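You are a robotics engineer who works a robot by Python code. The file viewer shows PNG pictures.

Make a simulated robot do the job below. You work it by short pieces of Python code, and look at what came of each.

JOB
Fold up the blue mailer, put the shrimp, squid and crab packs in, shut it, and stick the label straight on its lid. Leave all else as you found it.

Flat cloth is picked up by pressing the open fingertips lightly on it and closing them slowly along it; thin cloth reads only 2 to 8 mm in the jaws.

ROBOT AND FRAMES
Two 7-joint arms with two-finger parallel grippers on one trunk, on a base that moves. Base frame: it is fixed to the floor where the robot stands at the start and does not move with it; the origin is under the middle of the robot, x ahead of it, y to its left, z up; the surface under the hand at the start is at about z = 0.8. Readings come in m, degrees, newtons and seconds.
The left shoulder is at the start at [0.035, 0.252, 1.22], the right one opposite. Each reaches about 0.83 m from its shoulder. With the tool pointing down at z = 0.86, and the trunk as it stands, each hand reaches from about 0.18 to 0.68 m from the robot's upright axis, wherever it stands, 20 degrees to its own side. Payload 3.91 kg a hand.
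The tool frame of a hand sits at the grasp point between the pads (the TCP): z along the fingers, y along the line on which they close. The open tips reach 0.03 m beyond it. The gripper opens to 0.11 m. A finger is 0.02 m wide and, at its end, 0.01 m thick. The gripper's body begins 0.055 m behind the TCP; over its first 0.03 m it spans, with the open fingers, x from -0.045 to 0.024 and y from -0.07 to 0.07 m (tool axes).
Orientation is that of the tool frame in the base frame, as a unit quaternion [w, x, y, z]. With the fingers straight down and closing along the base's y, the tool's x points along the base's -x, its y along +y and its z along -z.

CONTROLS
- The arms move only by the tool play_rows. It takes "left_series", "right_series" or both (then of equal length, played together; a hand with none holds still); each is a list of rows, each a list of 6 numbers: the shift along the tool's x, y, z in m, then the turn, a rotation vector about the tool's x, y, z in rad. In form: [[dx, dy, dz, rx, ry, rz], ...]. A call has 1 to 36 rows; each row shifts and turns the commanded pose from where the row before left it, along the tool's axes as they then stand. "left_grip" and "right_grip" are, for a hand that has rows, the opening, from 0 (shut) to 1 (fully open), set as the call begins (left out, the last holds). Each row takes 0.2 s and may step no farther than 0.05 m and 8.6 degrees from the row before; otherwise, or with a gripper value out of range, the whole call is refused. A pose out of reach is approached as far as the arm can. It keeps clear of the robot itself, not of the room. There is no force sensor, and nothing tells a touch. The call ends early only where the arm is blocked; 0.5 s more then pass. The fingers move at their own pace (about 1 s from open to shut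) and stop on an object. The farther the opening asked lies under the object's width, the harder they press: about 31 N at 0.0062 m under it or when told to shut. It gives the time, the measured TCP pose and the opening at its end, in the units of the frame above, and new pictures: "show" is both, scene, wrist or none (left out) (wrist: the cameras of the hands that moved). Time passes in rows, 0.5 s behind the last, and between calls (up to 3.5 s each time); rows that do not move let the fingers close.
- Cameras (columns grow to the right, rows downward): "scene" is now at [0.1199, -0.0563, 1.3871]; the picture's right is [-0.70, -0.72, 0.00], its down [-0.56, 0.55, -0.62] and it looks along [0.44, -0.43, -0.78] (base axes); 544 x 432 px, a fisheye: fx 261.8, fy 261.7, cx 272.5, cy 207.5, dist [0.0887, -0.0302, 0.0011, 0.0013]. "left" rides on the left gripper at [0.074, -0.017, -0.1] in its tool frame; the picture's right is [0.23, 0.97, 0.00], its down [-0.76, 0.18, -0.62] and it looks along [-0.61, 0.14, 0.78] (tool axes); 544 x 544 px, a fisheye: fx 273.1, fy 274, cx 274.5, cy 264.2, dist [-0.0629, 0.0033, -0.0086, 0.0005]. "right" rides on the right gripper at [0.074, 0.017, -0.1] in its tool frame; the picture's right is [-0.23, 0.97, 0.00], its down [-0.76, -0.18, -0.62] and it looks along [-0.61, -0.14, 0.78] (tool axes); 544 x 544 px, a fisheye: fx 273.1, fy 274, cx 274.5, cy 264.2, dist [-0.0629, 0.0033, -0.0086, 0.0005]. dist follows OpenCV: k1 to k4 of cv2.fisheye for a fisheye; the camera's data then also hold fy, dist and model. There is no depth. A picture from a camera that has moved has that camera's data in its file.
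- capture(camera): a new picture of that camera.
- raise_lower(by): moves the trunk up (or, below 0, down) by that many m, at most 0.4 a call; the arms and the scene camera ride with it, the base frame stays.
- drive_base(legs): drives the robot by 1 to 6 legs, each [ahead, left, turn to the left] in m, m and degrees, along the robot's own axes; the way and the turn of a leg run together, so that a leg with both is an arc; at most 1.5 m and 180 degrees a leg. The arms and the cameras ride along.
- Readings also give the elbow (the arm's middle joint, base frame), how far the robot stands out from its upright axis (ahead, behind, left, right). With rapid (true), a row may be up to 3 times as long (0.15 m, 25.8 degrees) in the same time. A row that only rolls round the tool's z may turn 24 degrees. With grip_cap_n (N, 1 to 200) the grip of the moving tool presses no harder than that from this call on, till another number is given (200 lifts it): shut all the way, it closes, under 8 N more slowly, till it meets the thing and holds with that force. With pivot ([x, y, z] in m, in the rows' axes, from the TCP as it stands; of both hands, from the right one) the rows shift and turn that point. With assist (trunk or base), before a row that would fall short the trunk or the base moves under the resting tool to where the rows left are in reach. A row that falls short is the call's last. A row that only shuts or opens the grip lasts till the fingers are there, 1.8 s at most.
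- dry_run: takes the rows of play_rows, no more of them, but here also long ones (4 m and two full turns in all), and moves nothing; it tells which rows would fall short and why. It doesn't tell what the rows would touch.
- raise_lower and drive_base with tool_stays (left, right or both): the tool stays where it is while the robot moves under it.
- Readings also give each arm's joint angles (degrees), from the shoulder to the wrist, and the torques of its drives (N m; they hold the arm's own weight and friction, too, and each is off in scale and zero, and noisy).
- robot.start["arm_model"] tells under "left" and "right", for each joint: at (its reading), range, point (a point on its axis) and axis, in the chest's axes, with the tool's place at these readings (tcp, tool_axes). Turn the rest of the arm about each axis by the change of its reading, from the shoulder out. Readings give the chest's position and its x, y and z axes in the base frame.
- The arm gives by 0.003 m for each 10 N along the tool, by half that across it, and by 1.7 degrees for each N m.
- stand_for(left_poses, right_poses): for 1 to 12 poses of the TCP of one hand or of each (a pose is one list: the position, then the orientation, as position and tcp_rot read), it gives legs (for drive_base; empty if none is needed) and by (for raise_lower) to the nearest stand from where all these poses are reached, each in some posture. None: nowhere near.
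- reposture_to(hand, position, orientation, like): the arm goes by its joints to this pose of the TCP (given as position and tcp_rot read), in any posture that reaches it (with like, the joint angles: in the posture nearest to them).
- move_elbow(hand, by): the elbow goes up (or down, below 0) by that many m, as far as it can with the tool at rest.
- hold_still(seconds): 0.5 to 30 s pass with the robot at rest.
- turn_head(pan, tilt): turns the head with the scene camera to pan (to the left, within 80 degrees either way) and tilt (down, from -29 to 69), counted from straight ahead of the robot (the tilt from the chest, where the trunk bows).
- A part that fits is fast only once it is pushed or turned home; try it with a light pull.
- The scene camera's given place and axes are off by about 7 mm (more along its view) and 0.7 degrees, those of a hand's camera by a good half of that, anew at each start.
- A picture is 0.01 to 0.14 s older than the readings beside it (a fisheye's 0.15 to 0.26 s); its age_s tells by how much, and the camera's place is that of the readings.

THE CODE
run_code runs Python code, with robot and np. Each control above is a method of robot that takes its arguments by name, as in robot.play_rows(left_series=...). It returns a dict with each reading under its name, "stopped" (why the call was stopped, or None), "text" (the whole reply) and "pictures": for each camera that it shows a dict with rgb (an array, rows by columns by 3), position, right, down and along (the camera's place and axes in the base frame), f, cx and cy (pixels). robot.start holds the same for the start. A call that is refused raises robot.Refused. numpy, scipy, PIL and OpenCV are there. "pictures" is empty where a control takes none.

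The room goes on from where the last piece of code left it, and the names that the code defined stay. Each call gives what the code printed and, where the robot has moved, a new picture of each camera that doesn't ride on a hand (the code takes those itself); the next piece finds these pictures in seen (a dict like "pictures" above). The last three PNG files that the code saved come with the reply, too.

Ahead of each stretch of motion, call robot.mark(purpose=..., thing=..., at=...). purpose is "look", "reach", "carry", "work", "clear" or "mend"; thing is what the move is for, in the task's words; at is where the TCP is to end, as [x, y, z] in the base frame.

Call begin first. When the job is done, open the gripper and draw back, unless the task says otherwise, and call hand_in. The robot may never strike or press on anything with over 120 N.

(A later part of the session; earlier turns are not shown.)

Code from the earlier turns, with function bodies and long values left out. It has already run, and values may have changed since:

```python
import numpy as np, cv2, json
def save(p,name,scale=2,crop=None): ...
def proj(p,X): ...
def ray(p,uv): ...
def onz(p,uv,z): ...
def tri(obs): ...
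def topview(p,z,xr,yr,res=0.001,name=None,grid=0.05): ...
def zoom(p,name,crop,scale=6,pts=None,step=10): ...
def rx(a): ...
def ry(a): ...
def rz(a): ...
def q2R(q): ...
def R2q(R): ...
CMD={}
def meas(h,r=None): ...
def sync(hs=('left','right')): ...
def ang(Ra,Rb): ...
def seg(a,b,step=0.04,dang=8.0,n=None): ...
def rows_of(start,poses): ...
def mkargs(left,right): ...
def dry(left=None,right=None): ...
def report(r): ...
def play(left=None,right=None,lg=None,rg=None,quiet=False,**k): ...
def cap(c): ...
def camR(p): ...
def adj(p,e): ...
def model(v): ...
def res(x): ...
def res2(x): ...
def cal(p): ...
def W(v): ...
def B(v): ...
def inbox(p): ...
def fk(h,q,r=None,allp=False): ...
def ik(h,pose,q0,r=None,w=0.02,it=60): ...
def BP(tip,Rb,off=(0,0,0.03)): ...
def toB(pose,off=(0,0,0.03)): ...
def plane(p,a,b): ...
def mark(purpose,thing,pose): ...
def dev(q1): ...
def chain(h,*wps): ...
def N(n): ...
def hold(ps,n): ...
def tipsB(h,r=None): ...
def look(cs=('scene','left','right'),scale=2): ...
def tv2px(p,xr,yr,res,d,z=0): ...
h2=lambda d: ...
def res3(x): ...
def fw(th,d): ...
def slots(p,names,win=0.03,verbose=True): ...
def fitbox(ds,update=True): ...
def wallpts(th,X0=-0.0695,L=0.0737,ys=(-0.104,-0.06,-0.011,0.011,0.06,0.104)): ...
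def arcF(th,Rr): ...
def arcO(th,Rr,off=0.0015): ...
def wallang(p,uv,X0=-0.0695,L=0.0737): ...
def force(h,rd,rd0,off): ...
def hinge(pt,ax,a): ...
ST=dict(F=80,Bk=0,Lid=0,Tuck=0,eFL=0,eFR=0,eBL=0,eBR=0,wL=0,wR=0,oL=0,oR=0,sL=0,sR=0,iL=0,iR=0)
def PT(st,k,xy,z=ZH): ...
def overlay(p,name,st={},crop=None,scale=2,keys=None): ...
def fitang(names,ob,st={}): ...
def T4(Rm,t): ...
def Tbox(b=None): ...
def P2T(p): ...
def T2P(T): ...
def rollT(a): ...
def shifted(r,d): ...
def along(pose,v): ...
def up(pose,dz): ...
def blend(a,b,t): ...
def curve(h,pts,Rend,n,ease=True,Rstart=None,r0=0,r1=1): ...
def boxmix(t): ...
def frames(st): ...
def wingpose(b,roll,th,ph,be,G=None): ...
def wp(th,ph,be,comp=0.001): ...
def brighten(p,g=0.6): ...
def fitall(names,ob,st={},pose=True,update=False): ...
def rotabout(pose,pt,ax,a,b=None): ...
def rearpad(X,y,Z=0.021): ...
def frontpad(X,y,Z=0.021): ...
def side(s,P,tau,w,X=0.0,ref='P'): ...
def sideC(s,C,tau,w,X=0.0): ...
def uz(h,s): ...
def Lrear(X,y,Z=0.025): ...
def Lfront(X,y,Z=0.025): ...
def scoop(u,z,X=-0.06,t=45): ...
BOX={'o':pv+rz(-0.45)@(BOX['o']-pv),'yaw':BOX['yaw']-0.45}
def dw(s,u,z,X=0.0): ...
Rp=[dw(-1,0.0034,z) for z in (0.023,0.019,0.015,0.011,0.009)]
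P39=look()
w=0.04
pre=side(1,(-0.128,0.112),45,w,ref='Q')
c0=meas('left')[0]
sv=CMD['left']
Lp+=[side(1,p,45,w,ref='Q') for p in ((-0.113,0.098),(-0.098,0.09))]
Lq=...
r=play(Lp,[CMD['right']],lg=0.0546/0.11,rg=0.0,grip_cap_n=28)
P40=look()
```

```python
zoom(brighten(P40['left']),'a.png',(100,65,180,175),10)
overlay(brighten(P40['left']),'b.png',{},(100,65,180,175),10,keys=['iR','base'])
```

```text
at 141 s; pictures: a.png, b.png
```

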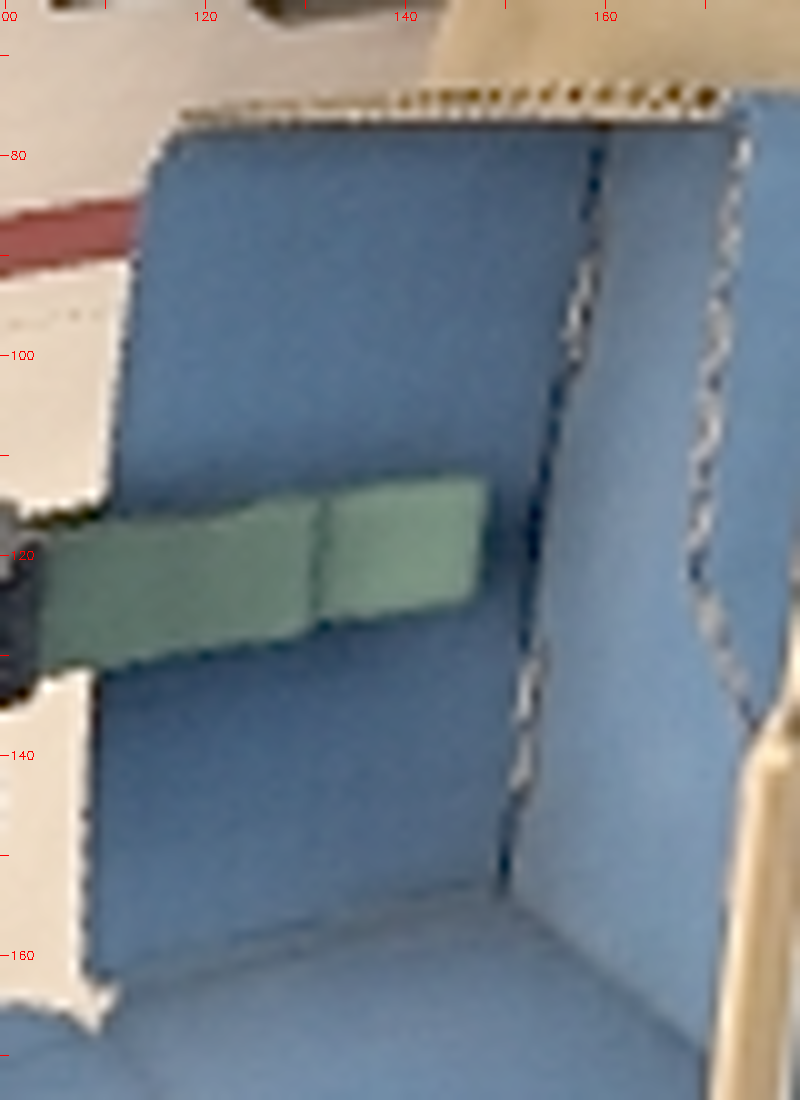

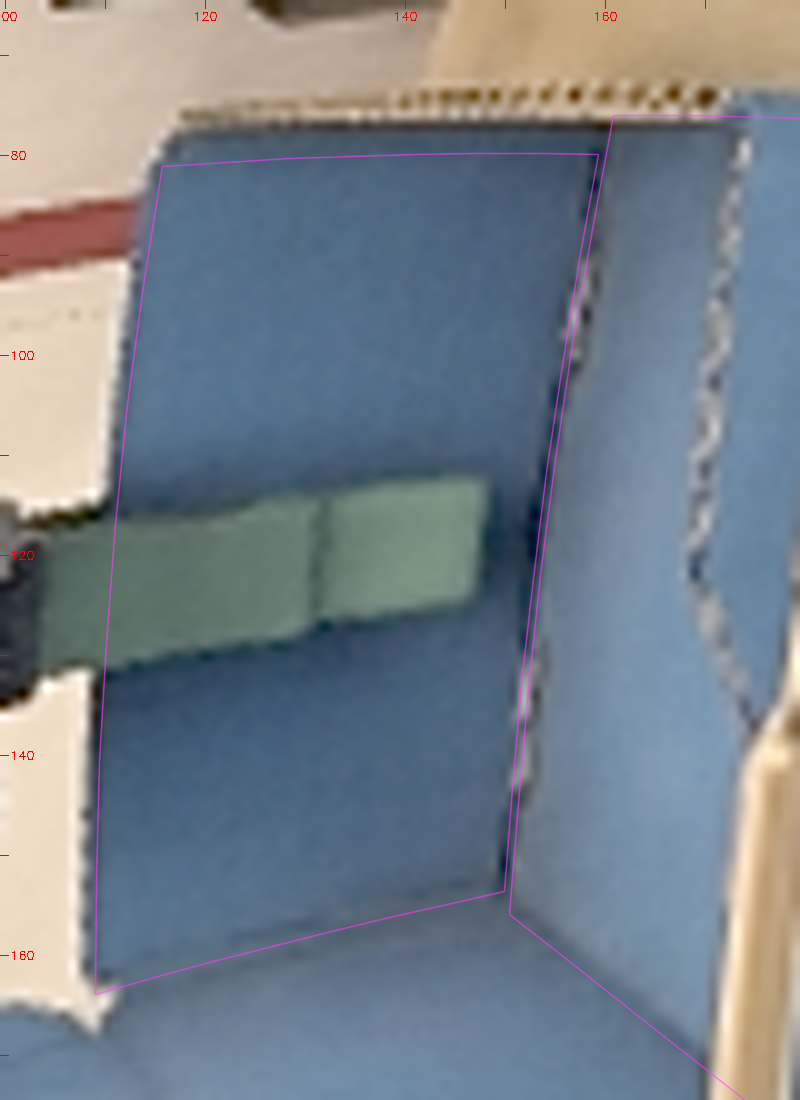

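```python
w=0.04
Lq=[side(1,p,45,w,ref='Q') for p in ((-0.082,0.094),(-0.056,0.102),(-0.029,0.105),(-0.004,0.106),(0.014,0.107))]
Lq+=[sideC(1,C,t,w) for C,t in (((0.018,0.1),40),((0.026,0.094),32),((0.03,0.087),24),((0.031,0.081),16),((0.031,0.075),9),((0.031,0.068),3))]
mark('work','blue mailer left side wall',sideC(1,(0.03,0.03),0,w))
r=play(Lq,None,lg=w/0.11,grip_cap_n=200)
e=r['left_position'][2]-CMD['left'][0][2];print(uz('left',1),uz('right',-1),e)
P41=look()
if e<0.005:
    Lq=[sideC(1,C,0,w) for C in ((0.031,0.057),(0.03,0.045),(0.029,0.034),(0.028,0.028))]
    r=play(Lq,None);print(uz('left',1),uz('right',-1))
    P42=look()
```

```text
t 143.4 stopped: None
left [ 0.3766 -0.4374  0.9013] err mm [ 0.8 -0.4  2.4] deg 0.47 grip 0.0402 j [87.7, 30.8, -96.1, 122.3, 67.6, -82.8, 98.4]
right [ 0.3643 -0.6386  0.8493] err mm [-0.2 -1.8  8.3] deg 0.33 grip 0.0088 j [60.1, 33.3, -71.9, 116.8, 52.0, -97.6, 69.8]
[[0.0314, 0.0703], [-0.0088, 0.0683]] [[-0.0028, 0.0173], [0.006, 0.0173]] 0.002369332229026355
t 144.7 stopped: None
left [ 0.3764 -0.4374  0.8607] err mm [ 0.5 -1.8  0.7] deg 0.47 grip 0.0405 j [85.3, 28.3, -100.1, 117.9, 63.9, -81.7, 98.4]
right [ 0.3643 -0.6386  0.8493] err mm [-0.2 -1.8  8.3] deg 0.33 grip 0.0088 j [60.1, 33.3, -71.8, 116.9, 52.0, -97.6, 69.9]
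[[0.03, 0.0287], [-0.0105, 0.0287]] [[-0.0028, 0.0173], [0.006, 0.0173]]
at 145 s; pictures: scene, scene.png, left.png, right.png
```

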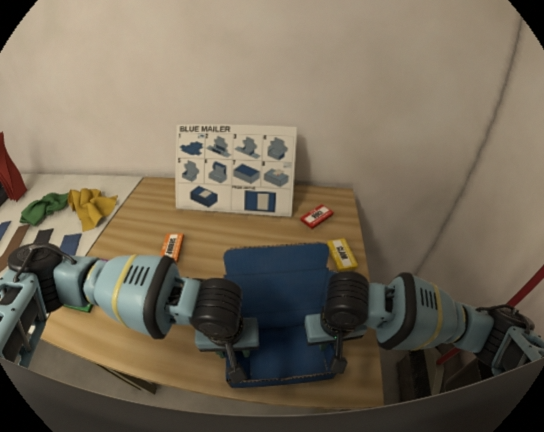

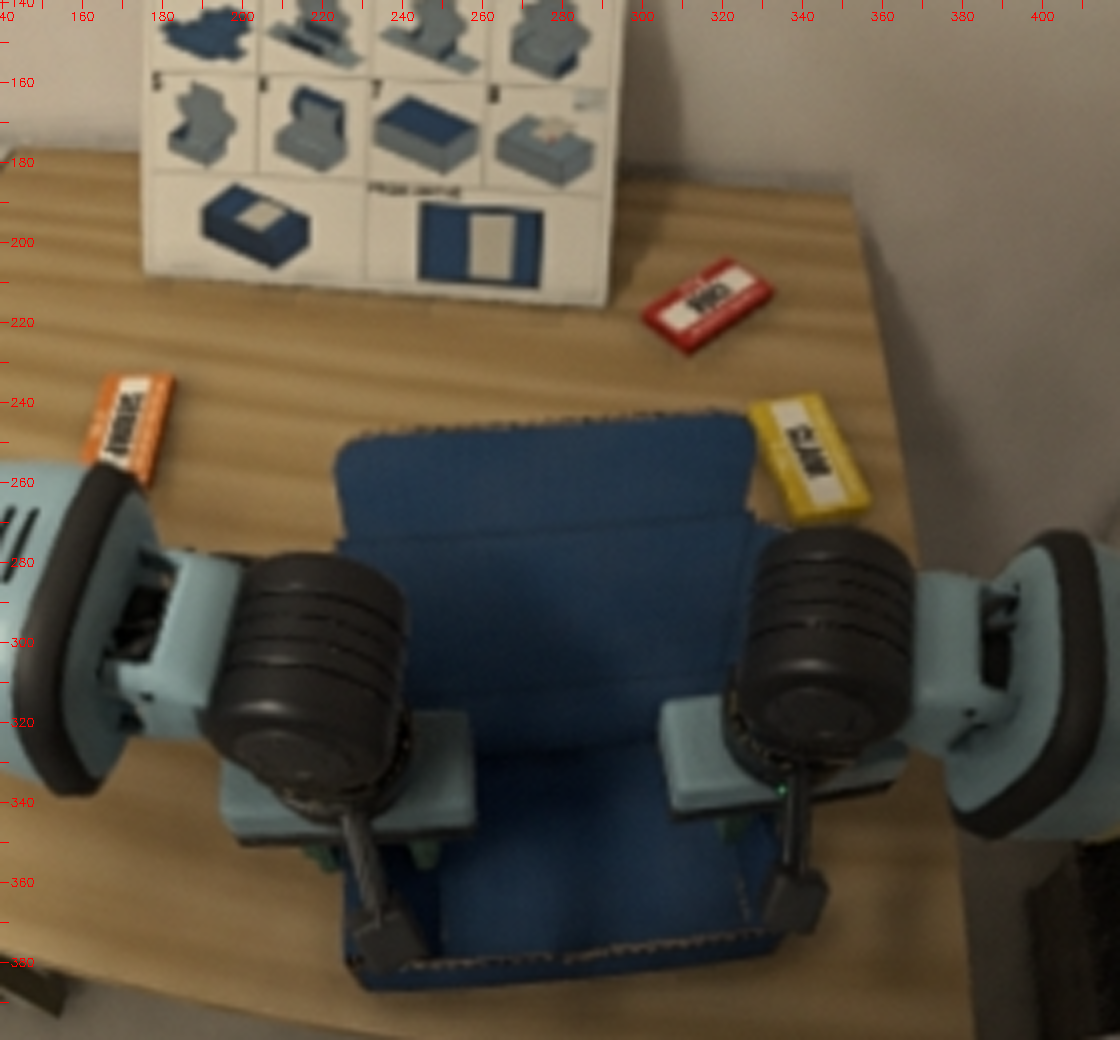

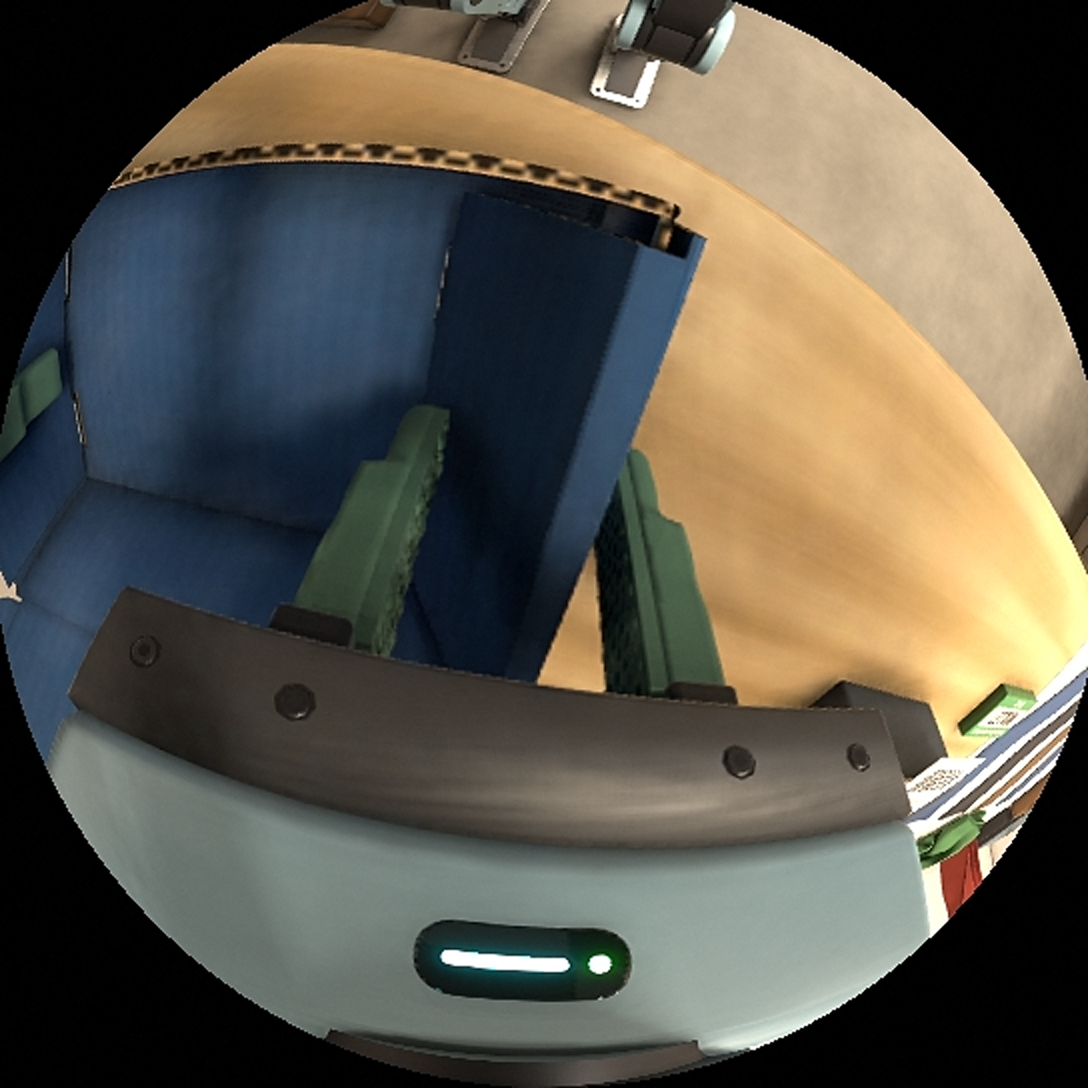

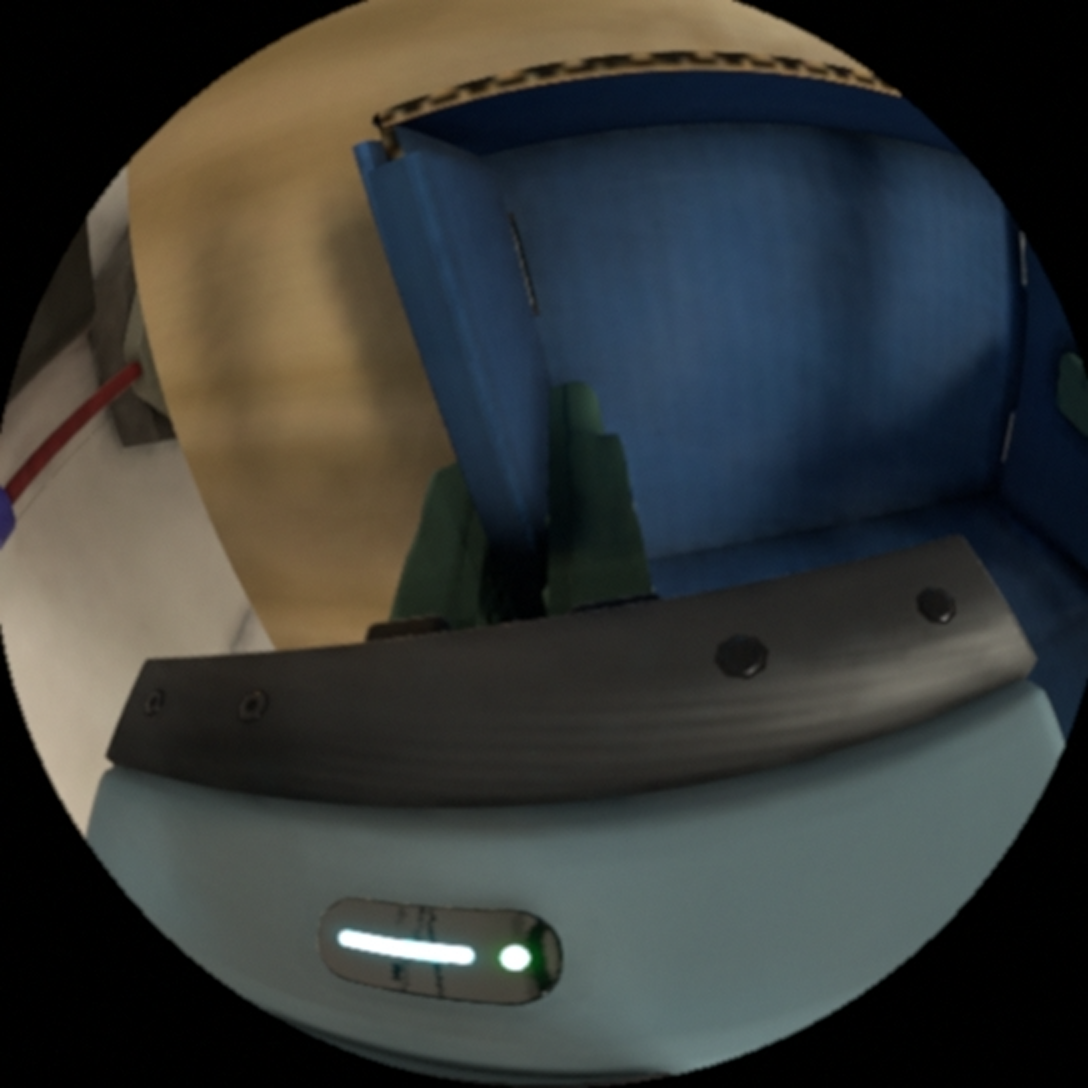

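```python
Lp=[dw(1,0.0055,0.026),dw(1,0.0042,0.024),dw(1,0.0038,0.022),dw(1,0.0036,0.02),dw(1,0.0036,0.019),dw(1,0.0036,0.019),dw(1,0.0036,0.019),dw(1,0.0036,0.019)]
mark('work','blue mailer left side wall tabs into their slots',Lp[-1])
r=play(Lp,None,lg=0.0,grip_cap_n=16)
print(uz('left',1),uz('right',-1),len(r['text']))
P43=look()
zoom(brighten(P43['left']),'a.png',(210,60,390,260),6)
zoom(brighten(P43['right']),'b.png',(460,80,544,280),6)
zoom(brighten(P43['left']),'c.png',(0,90,90,280),6);
```

```text
t 146.4 stopped: None
left [ 0.3768 -0.4344  0.8587] err mm [ 0.7 -3.2  7.7] deg 1.1 grip 0.0229 j [84.7, 29.4, -100.0, 118.0, 63.3, -80.3, 97.2]
right [ 0.3661 -0.6379  0.8491] err mm [ 1.6 -1.1  8.1] deg 0.4 grip 0.0088 j [60.2, 33.0, -71.9, 116.6, 51.9, -97.6, 69.9]
[[0.0188, 0.0269], [-0.0041, 0.0265]] [[-0.002, 0.0171], [0.0068, 0.0171]] 927
at 146 s; pictures: scene, a.png, b.png, c.png
```

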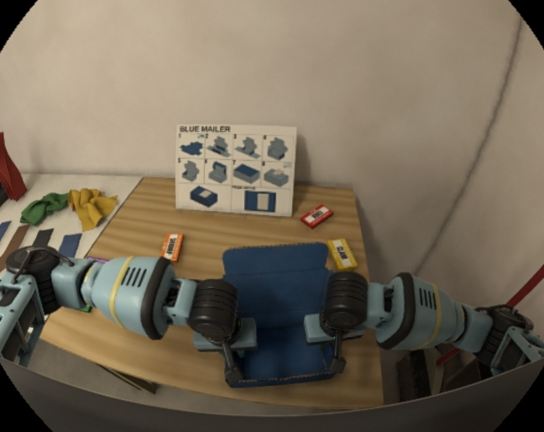

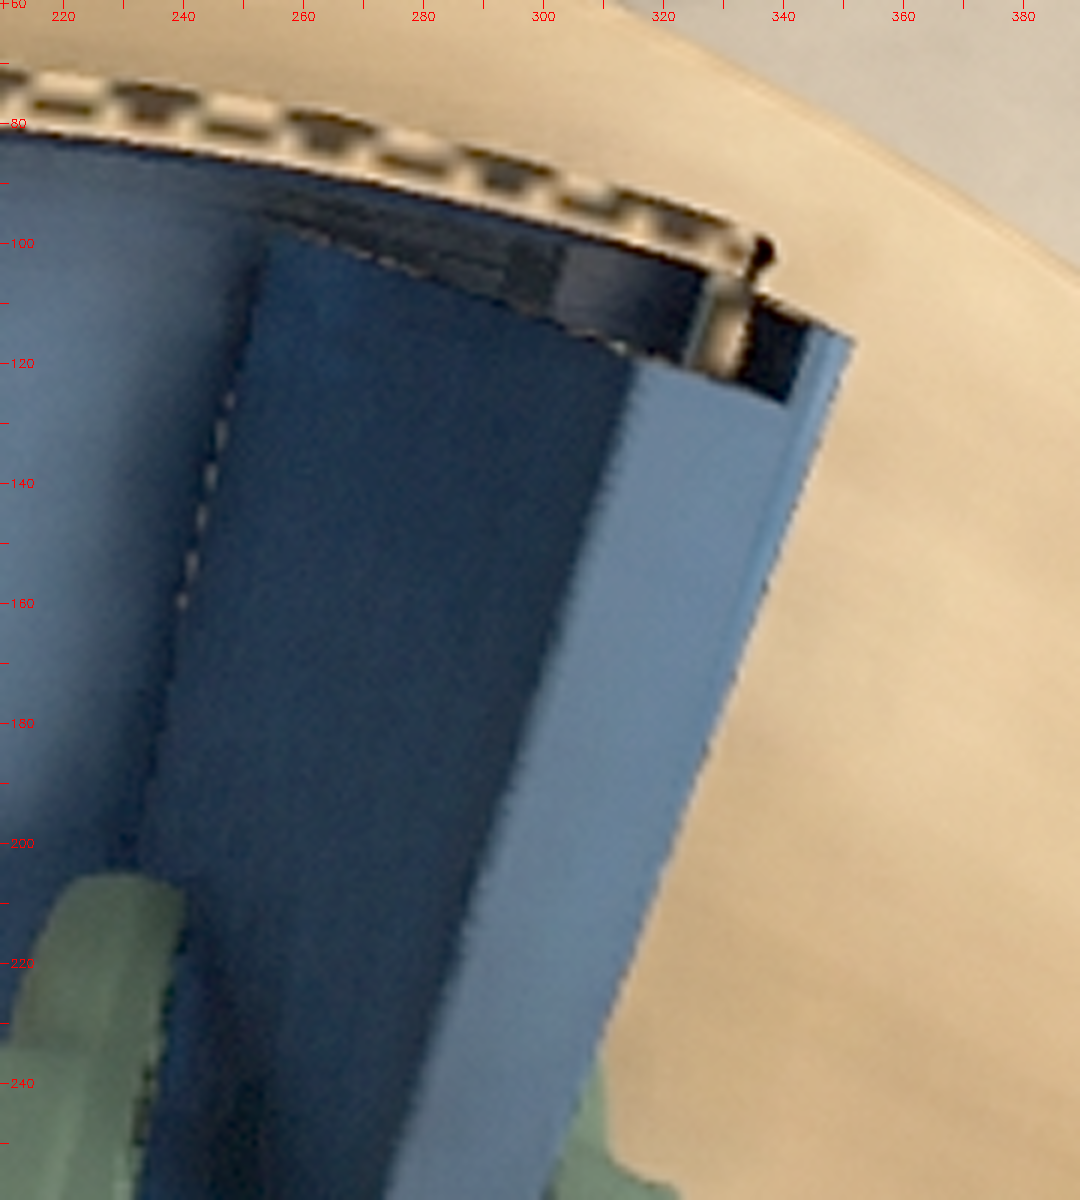

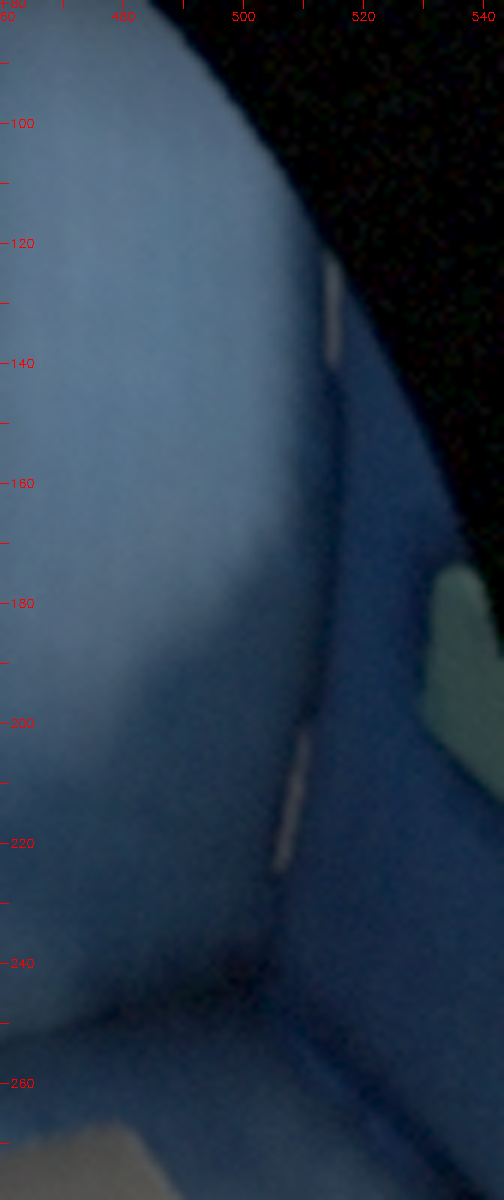

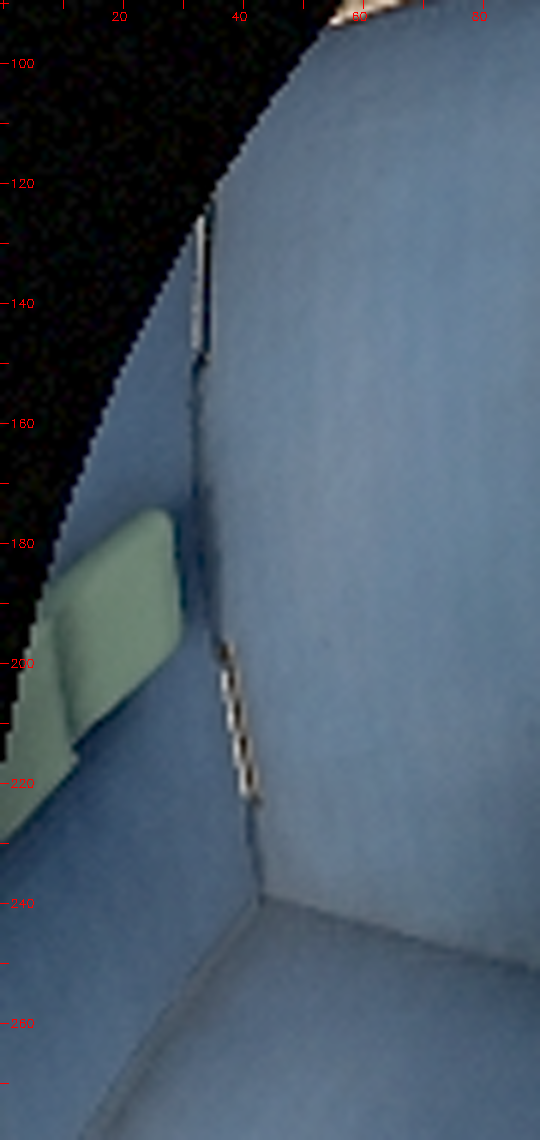

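```python
Lp=[dw(1,0.0045,0.026),dw(1,0.0042,0.029),dw(1,0.004,0.0305),dw(1,0.0036,0.031),dw(1,0.0036,0.031),dw(1,0.0036,0.031),dw(1,0.0036,0.031)]
r=play(Lp,None,lg=0.0,grip_cap_n=20)
print(uz('left',1),uz('right',-1),len(r['text']))
P44=look()
zoom(brighten(P44['left']),'a.png',(210,60,390,260),6)
zoom(brighten(P44['right']),'b.png',(460,80,544,280),6)
zoom(brighten(P44['left']),'c.png',(0,90,90,280),6);
```

```text
t 148.0 stopped: None
left [ 0.3776 -0.4307  0.8632] err mm [1.5 0.5 0.2] deg 0.77 grip 0.0167 j [85.1, 29.8, -99.6, 118.9, 63.8, -81.3, 97.5]
right [ 0.3663 -0.6374  0.849 ] err mm [ 1.8 -0.6  8. ] deg 0.77 grip 0.0088 j [60.0, 33.4, -71.6, 116.9, 52.2, -96.8, 69.6]
[[0.0117, 0.0313], [-0.0049, 0.0311]] [[-0.0011, 0.0169], [0.0077, 0.017]] 928
at 148 s; pictures: scene, a.png, b.png, c.png
```

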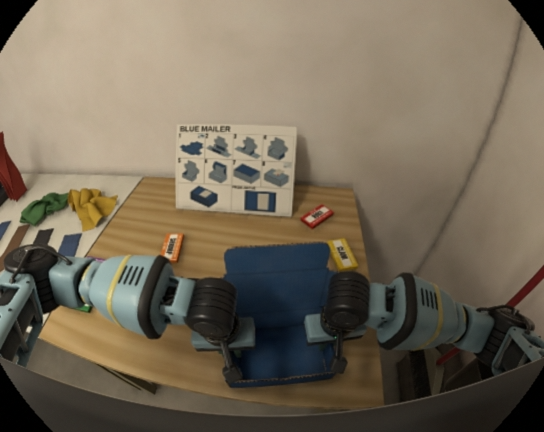

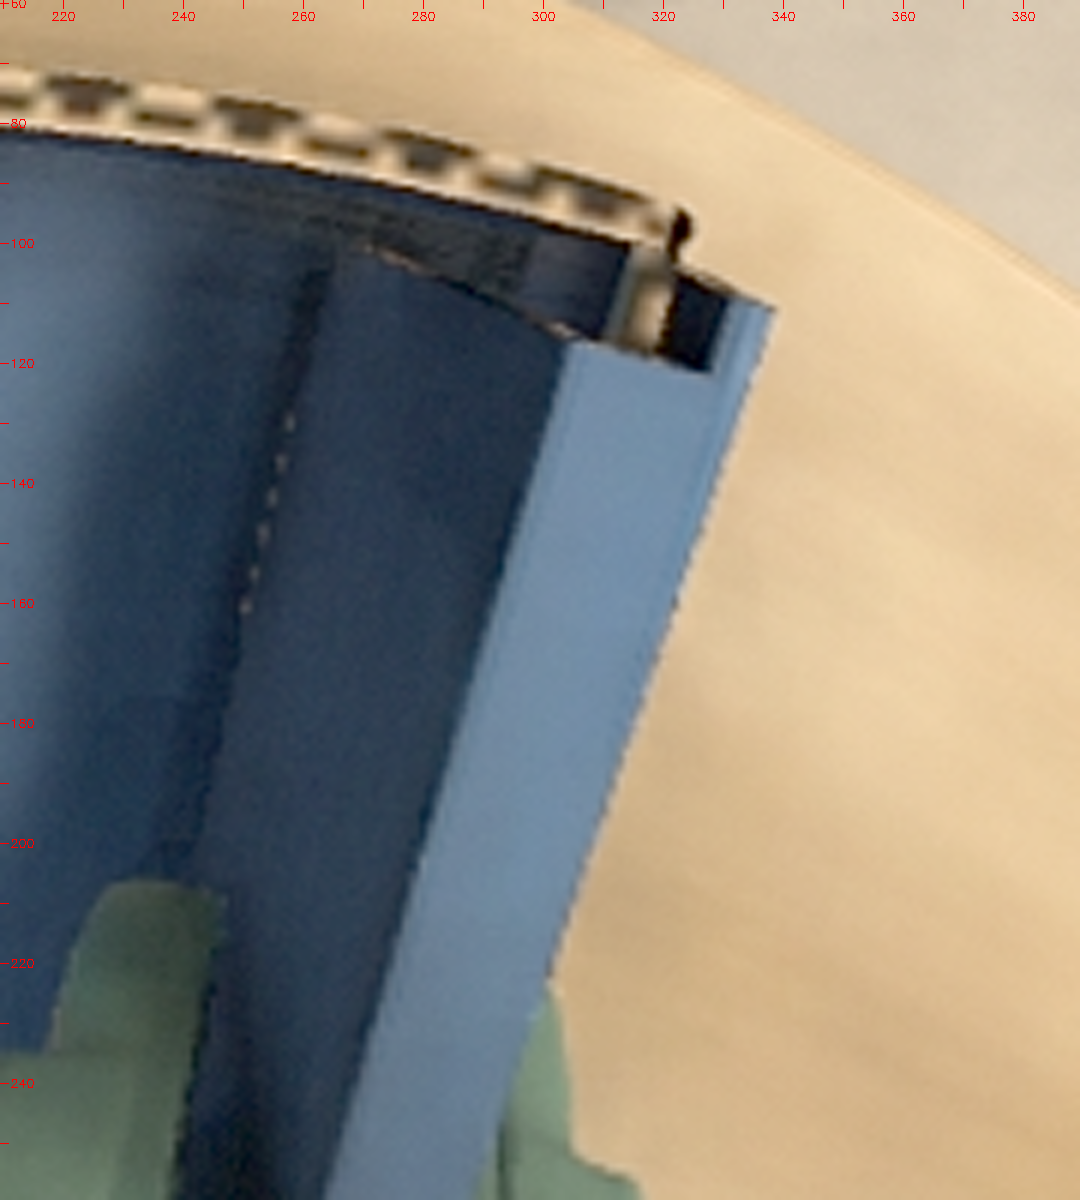

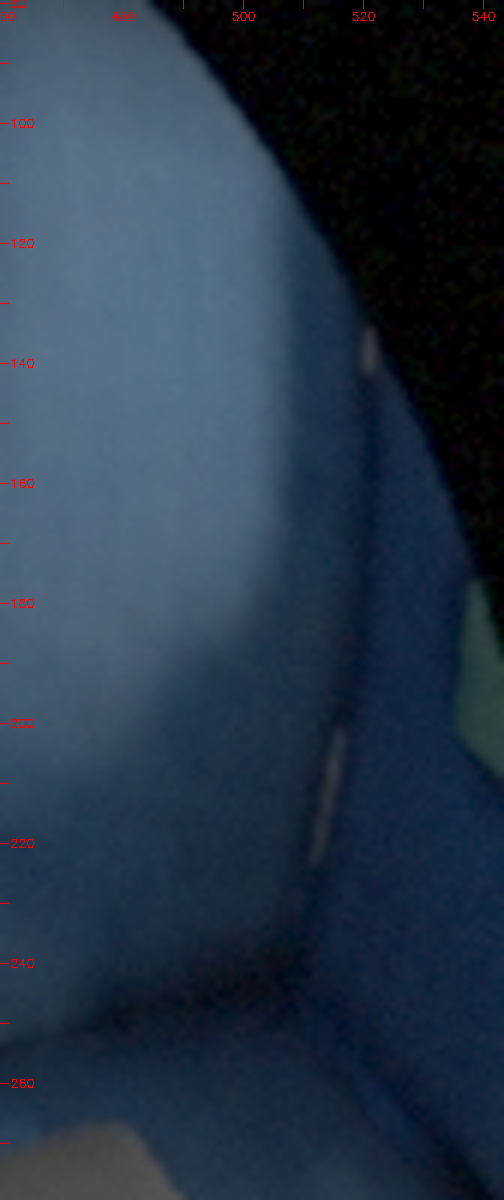

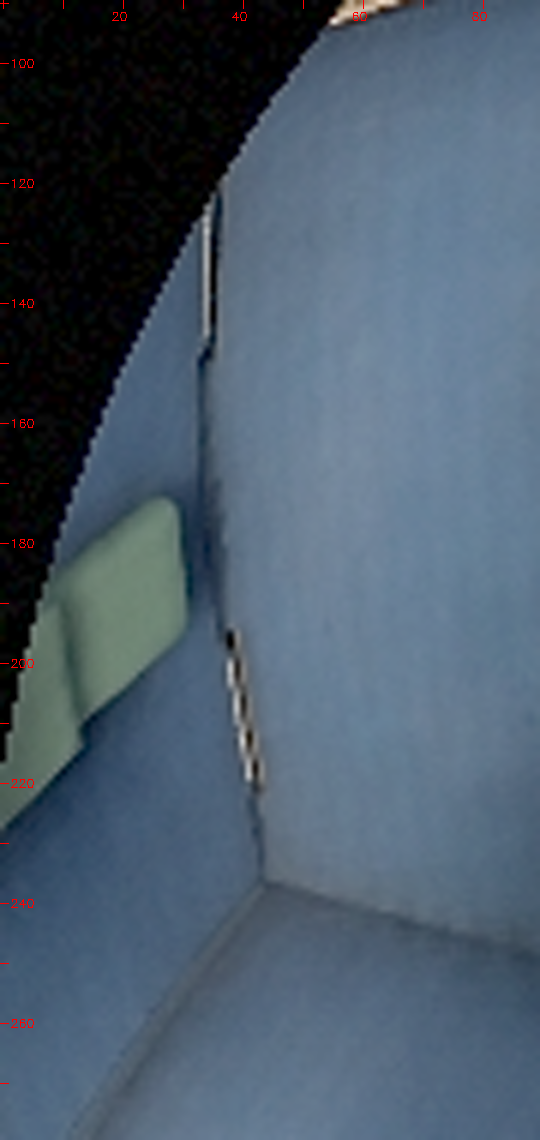

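```python
Lp=[dw(1,0.003,0.0325),dw(1,0.0026,0.033),dw(1,0.0024,0.033),dw(1,0.0024,0.033)]
r=play(Lp,None,lg=0.0,grip_cap_n=200)
print(uz('left',1),uz('right',-1),len(r['text']))
P45=look()
zoom(brighten(P45['left']),'a.png',(210,60,390,260),6)
zoom(brighten(P45['right']),'b.png',(150,30,350,230),5)
zoom(brighten(P45['left']),'c.png',(0,90,90,280),6);
```

```text
t 148.9 stopped: None
left [ 0.3784 -0.428   0.8637] err mm [ 2.2  2.  -1.3] deg 0.46 grip 0.0091 j [85.4, 29.7, -99.7, 118.9, 64.1, -82.3, 97.6]
right [ 0.3663 -0.6374  0.849 ] err mm [ 1.8 -0.6  8. ] deg 0.61 grip 0.0088 j [60.0, 33.4, -71.7, 116.9, 52.1, -96.9, 69.6]
[[0.0047, 0.0317], [-0.0044, 0.0317]] [[-0.0012, 0.0169], [0.0076, 0.017]] 921
at 149 s; pictures: scene, a.png, b.png, c.png
```

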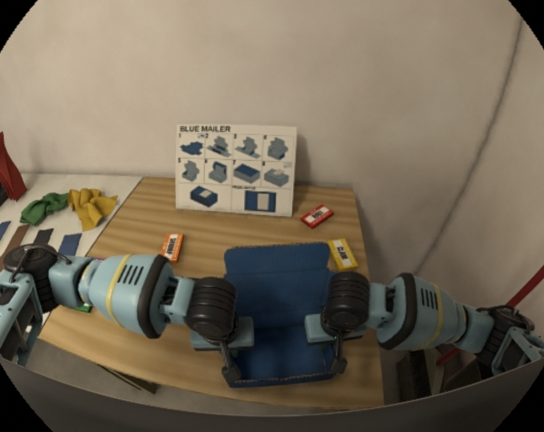

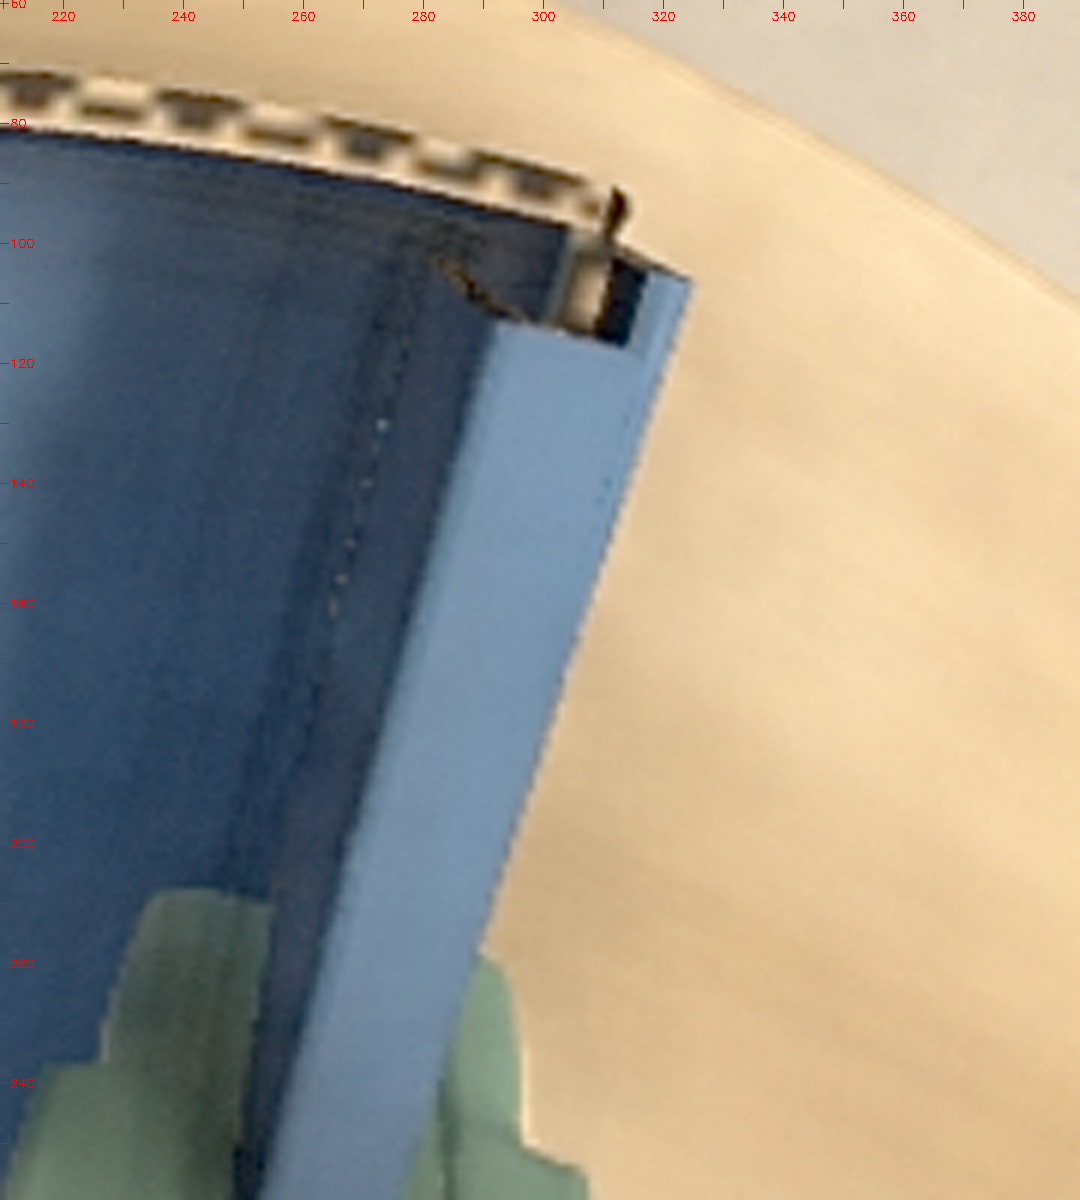

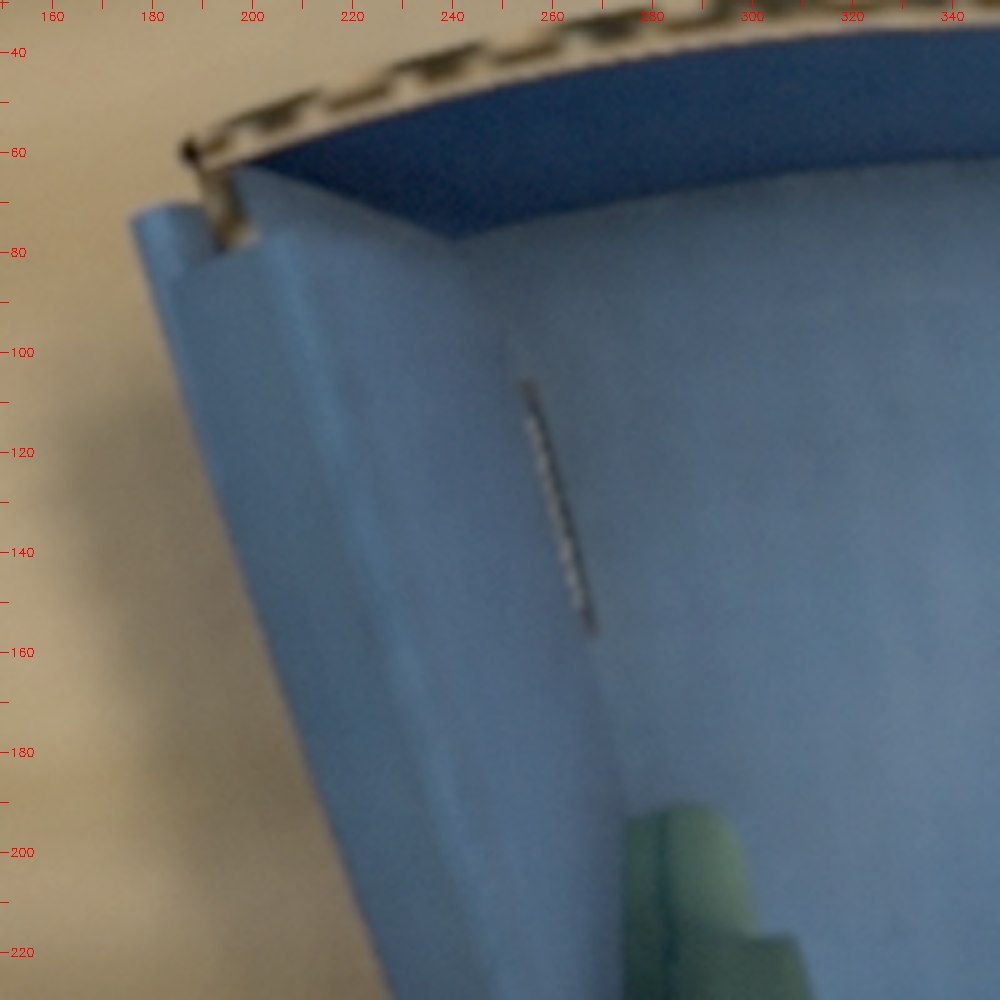

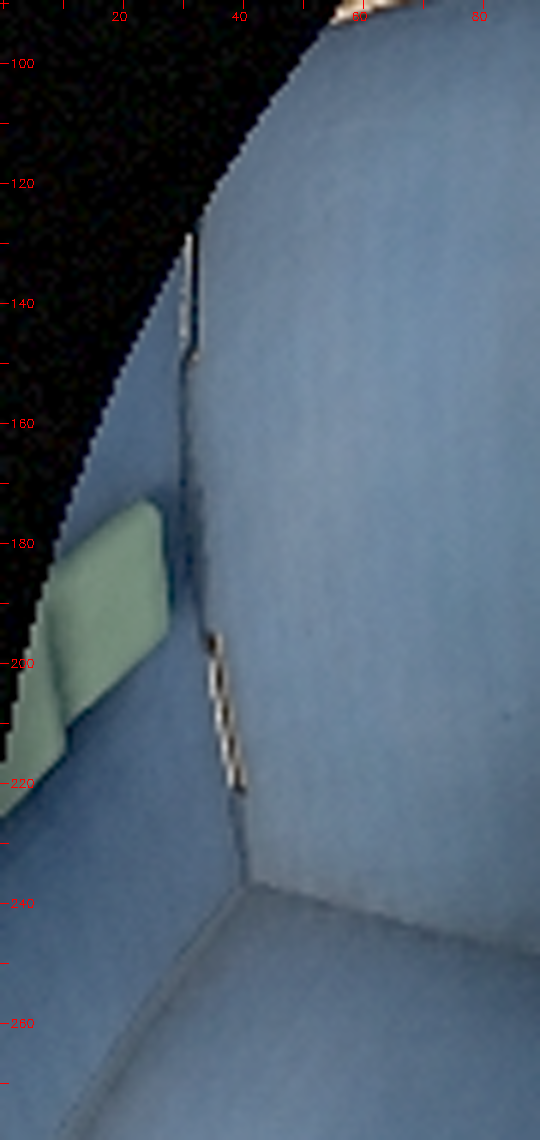

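```python
l_,r_,s_=P45['left'],P45['right'],P45['scene']
ql,qr=inbox(l_),inbox(r_)
print('cam',ql['position'],qr['position'])
print('L tab on z=0',onz(ql,[(273.3,130.3),(264.8,161)],0.001))
print('L top outer/inner',onz(ql,[(324.5,107),(292.5,113),(314,117),(312,93)],0.076))
print('R slot by right cam',onz(qr,[(255.3,106.5),(268,156)],0.0))
print('R top outer/inner',onz(qr,[(176,74),(208,77),(187,60)],0.076))
print('R slot by left cam',onz(ql,[(35,196),(40,221),(32,150)],0.0))
for f,q in (('l',ql),('r',qr)):
    h='left' if f=='l' else 'right'
    p,Rm=meas(h);print(h,[ (B(p+Rm@np.array([0,s*0.0045,z]))*1000).round(1).tolist() for s in (-1,1) for z in (0.03,-0.02)])
zoom(brighten(s_),'a.png',(210,320,350,400),8)
zoom(inbox(brighten(l_)),'b.png',(240,90,330,190),10,pts=[(X,Y,0) for X in (-0.05,-0.022) for Y in (0.0982,0.1036)]);
```

```text
cam [-0.0727  0.0948  0.1537] [-0.0578 -0.0869  0.1379]
L tab on z=0 [[-0.045   0.1004  0.001 ]
 [-0.0255  0.0999  0.001 ]]
L top outer/inner [[-0.0694  0.1098  0.076 ]
 [-0.065   0.1016  0.076 ]
 [-0.0655  0.1077  0.076 ]
 [-0.0725  0.1053  0.076 ]]
R slot by right cam [[-0.0484 -0.0973  0.    ]
 [-0.0206 -0.0976  0.    ]]
R top outer/inner [[-0.0678 -0.1066  0.076 ]
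 [-0.064  -0.0998  0.076 ]
 [-0.0703 -0.1032  0.076 ]]
R slot by left cam [[ 0.0221 -0.1005  0.    ]
 [ 0.0486 -0.0996  0.    ]
 [-0.0229 -0.0991  0.    ]]
left [[2.3, 101.8, 30.5], [2.0, 101.6, 80.5], [2.3, 110.8, 30.5], [2.0, 110.6, 80.5]]
right [[2.0, -107.8, 15.7], [1.7, -108.2, 65.7], [2.0, -98.8, 15.8], [1.7, -99.2, 65.8]]
at 149 s; pictures: a.png, b.png
```

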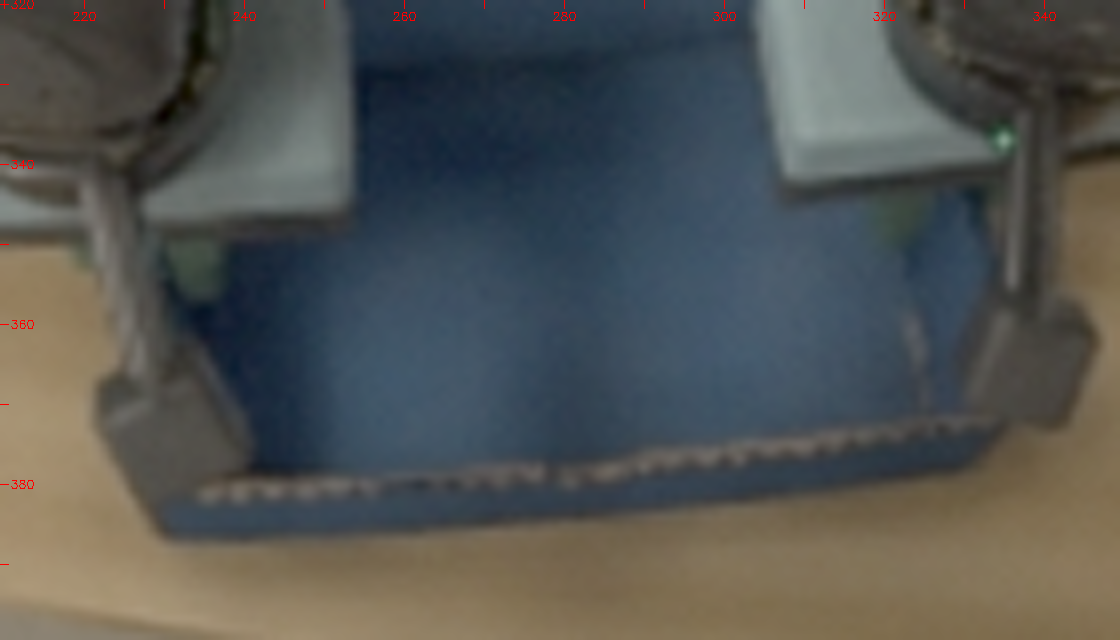

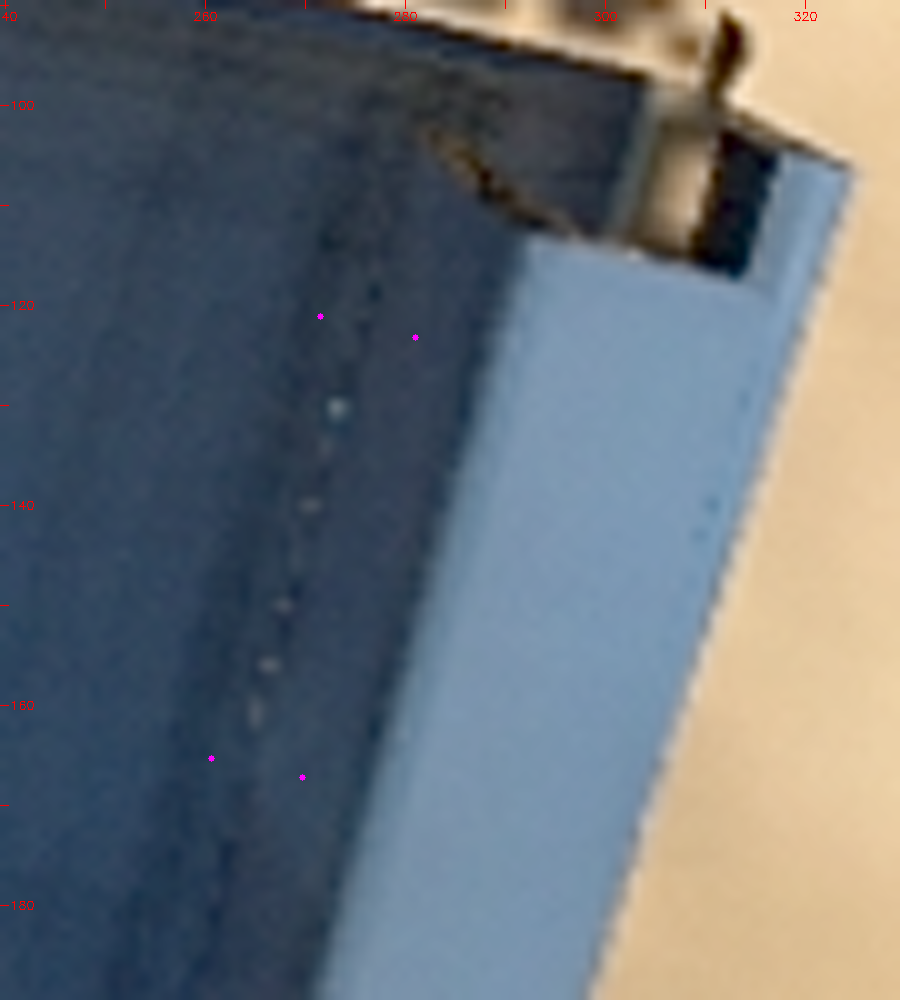

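```python
BOX['o']=W((0.001,0.0012,0))
def dwt(s,u,z,tau,X=0.0): return side(s,(u,z),tau,0,X=X,ref='c')
print(uz('left',1),toB(CMD['left'])[0])
Lp=[dwt(1,0.002,0.032,-1,-0.001),dwt(1,0.001,0.032,-2.2,-0.001),dwt(1,0.001,0.031,-2.2,-0.001),dwt(1,0.001,0.028,-2.2,-0.001),dwt(1,0.001,0.024,-2.2,-0.001),dwt(1,0.001,0.021,-2.2,-0.001)]
r=play(Lp,None)
print(uz('left',1),uz('right',-1),len(r['text']))
P46=look()
zoom(brighten(P46['left']),'a.png',(240,80,340,190),10)
zoom(brighten(P46['right']),'b.png',(460,80,544,280),6)
zoom(brighten(P46['left']),'c.png',(0,90,90,280),6);
```

```text
[[0.0059, 0.0317], [-0.0032, 0.0317]] [-0.001   0.1029  0.0318]
t 150.3 stopped: None
left [ 0.3772 -0.4292  0.8613] err mm [ 0.9 -0.7  8.3] deg 1.44 grip 0.0085 j [85.0, 29.3, -99.8, 118.1, 64.0, -82.5, 97.3]
right [ 0.3659 -0.6363  0.8491] err mm [1.4 0.5 8.1] deg 0.48 grip 0.0088 j [60.1, 33.0, -71.9, 116.5, 51.9, -97.4, 69.8]
[[0.0066, 0.0292], [-0.0019, 0.0293]] [[-0.0016, 0.0171], [0.0072, 0.0171]] 931
at 150 s; pictures: scene, a.png, b.png, c.png
```

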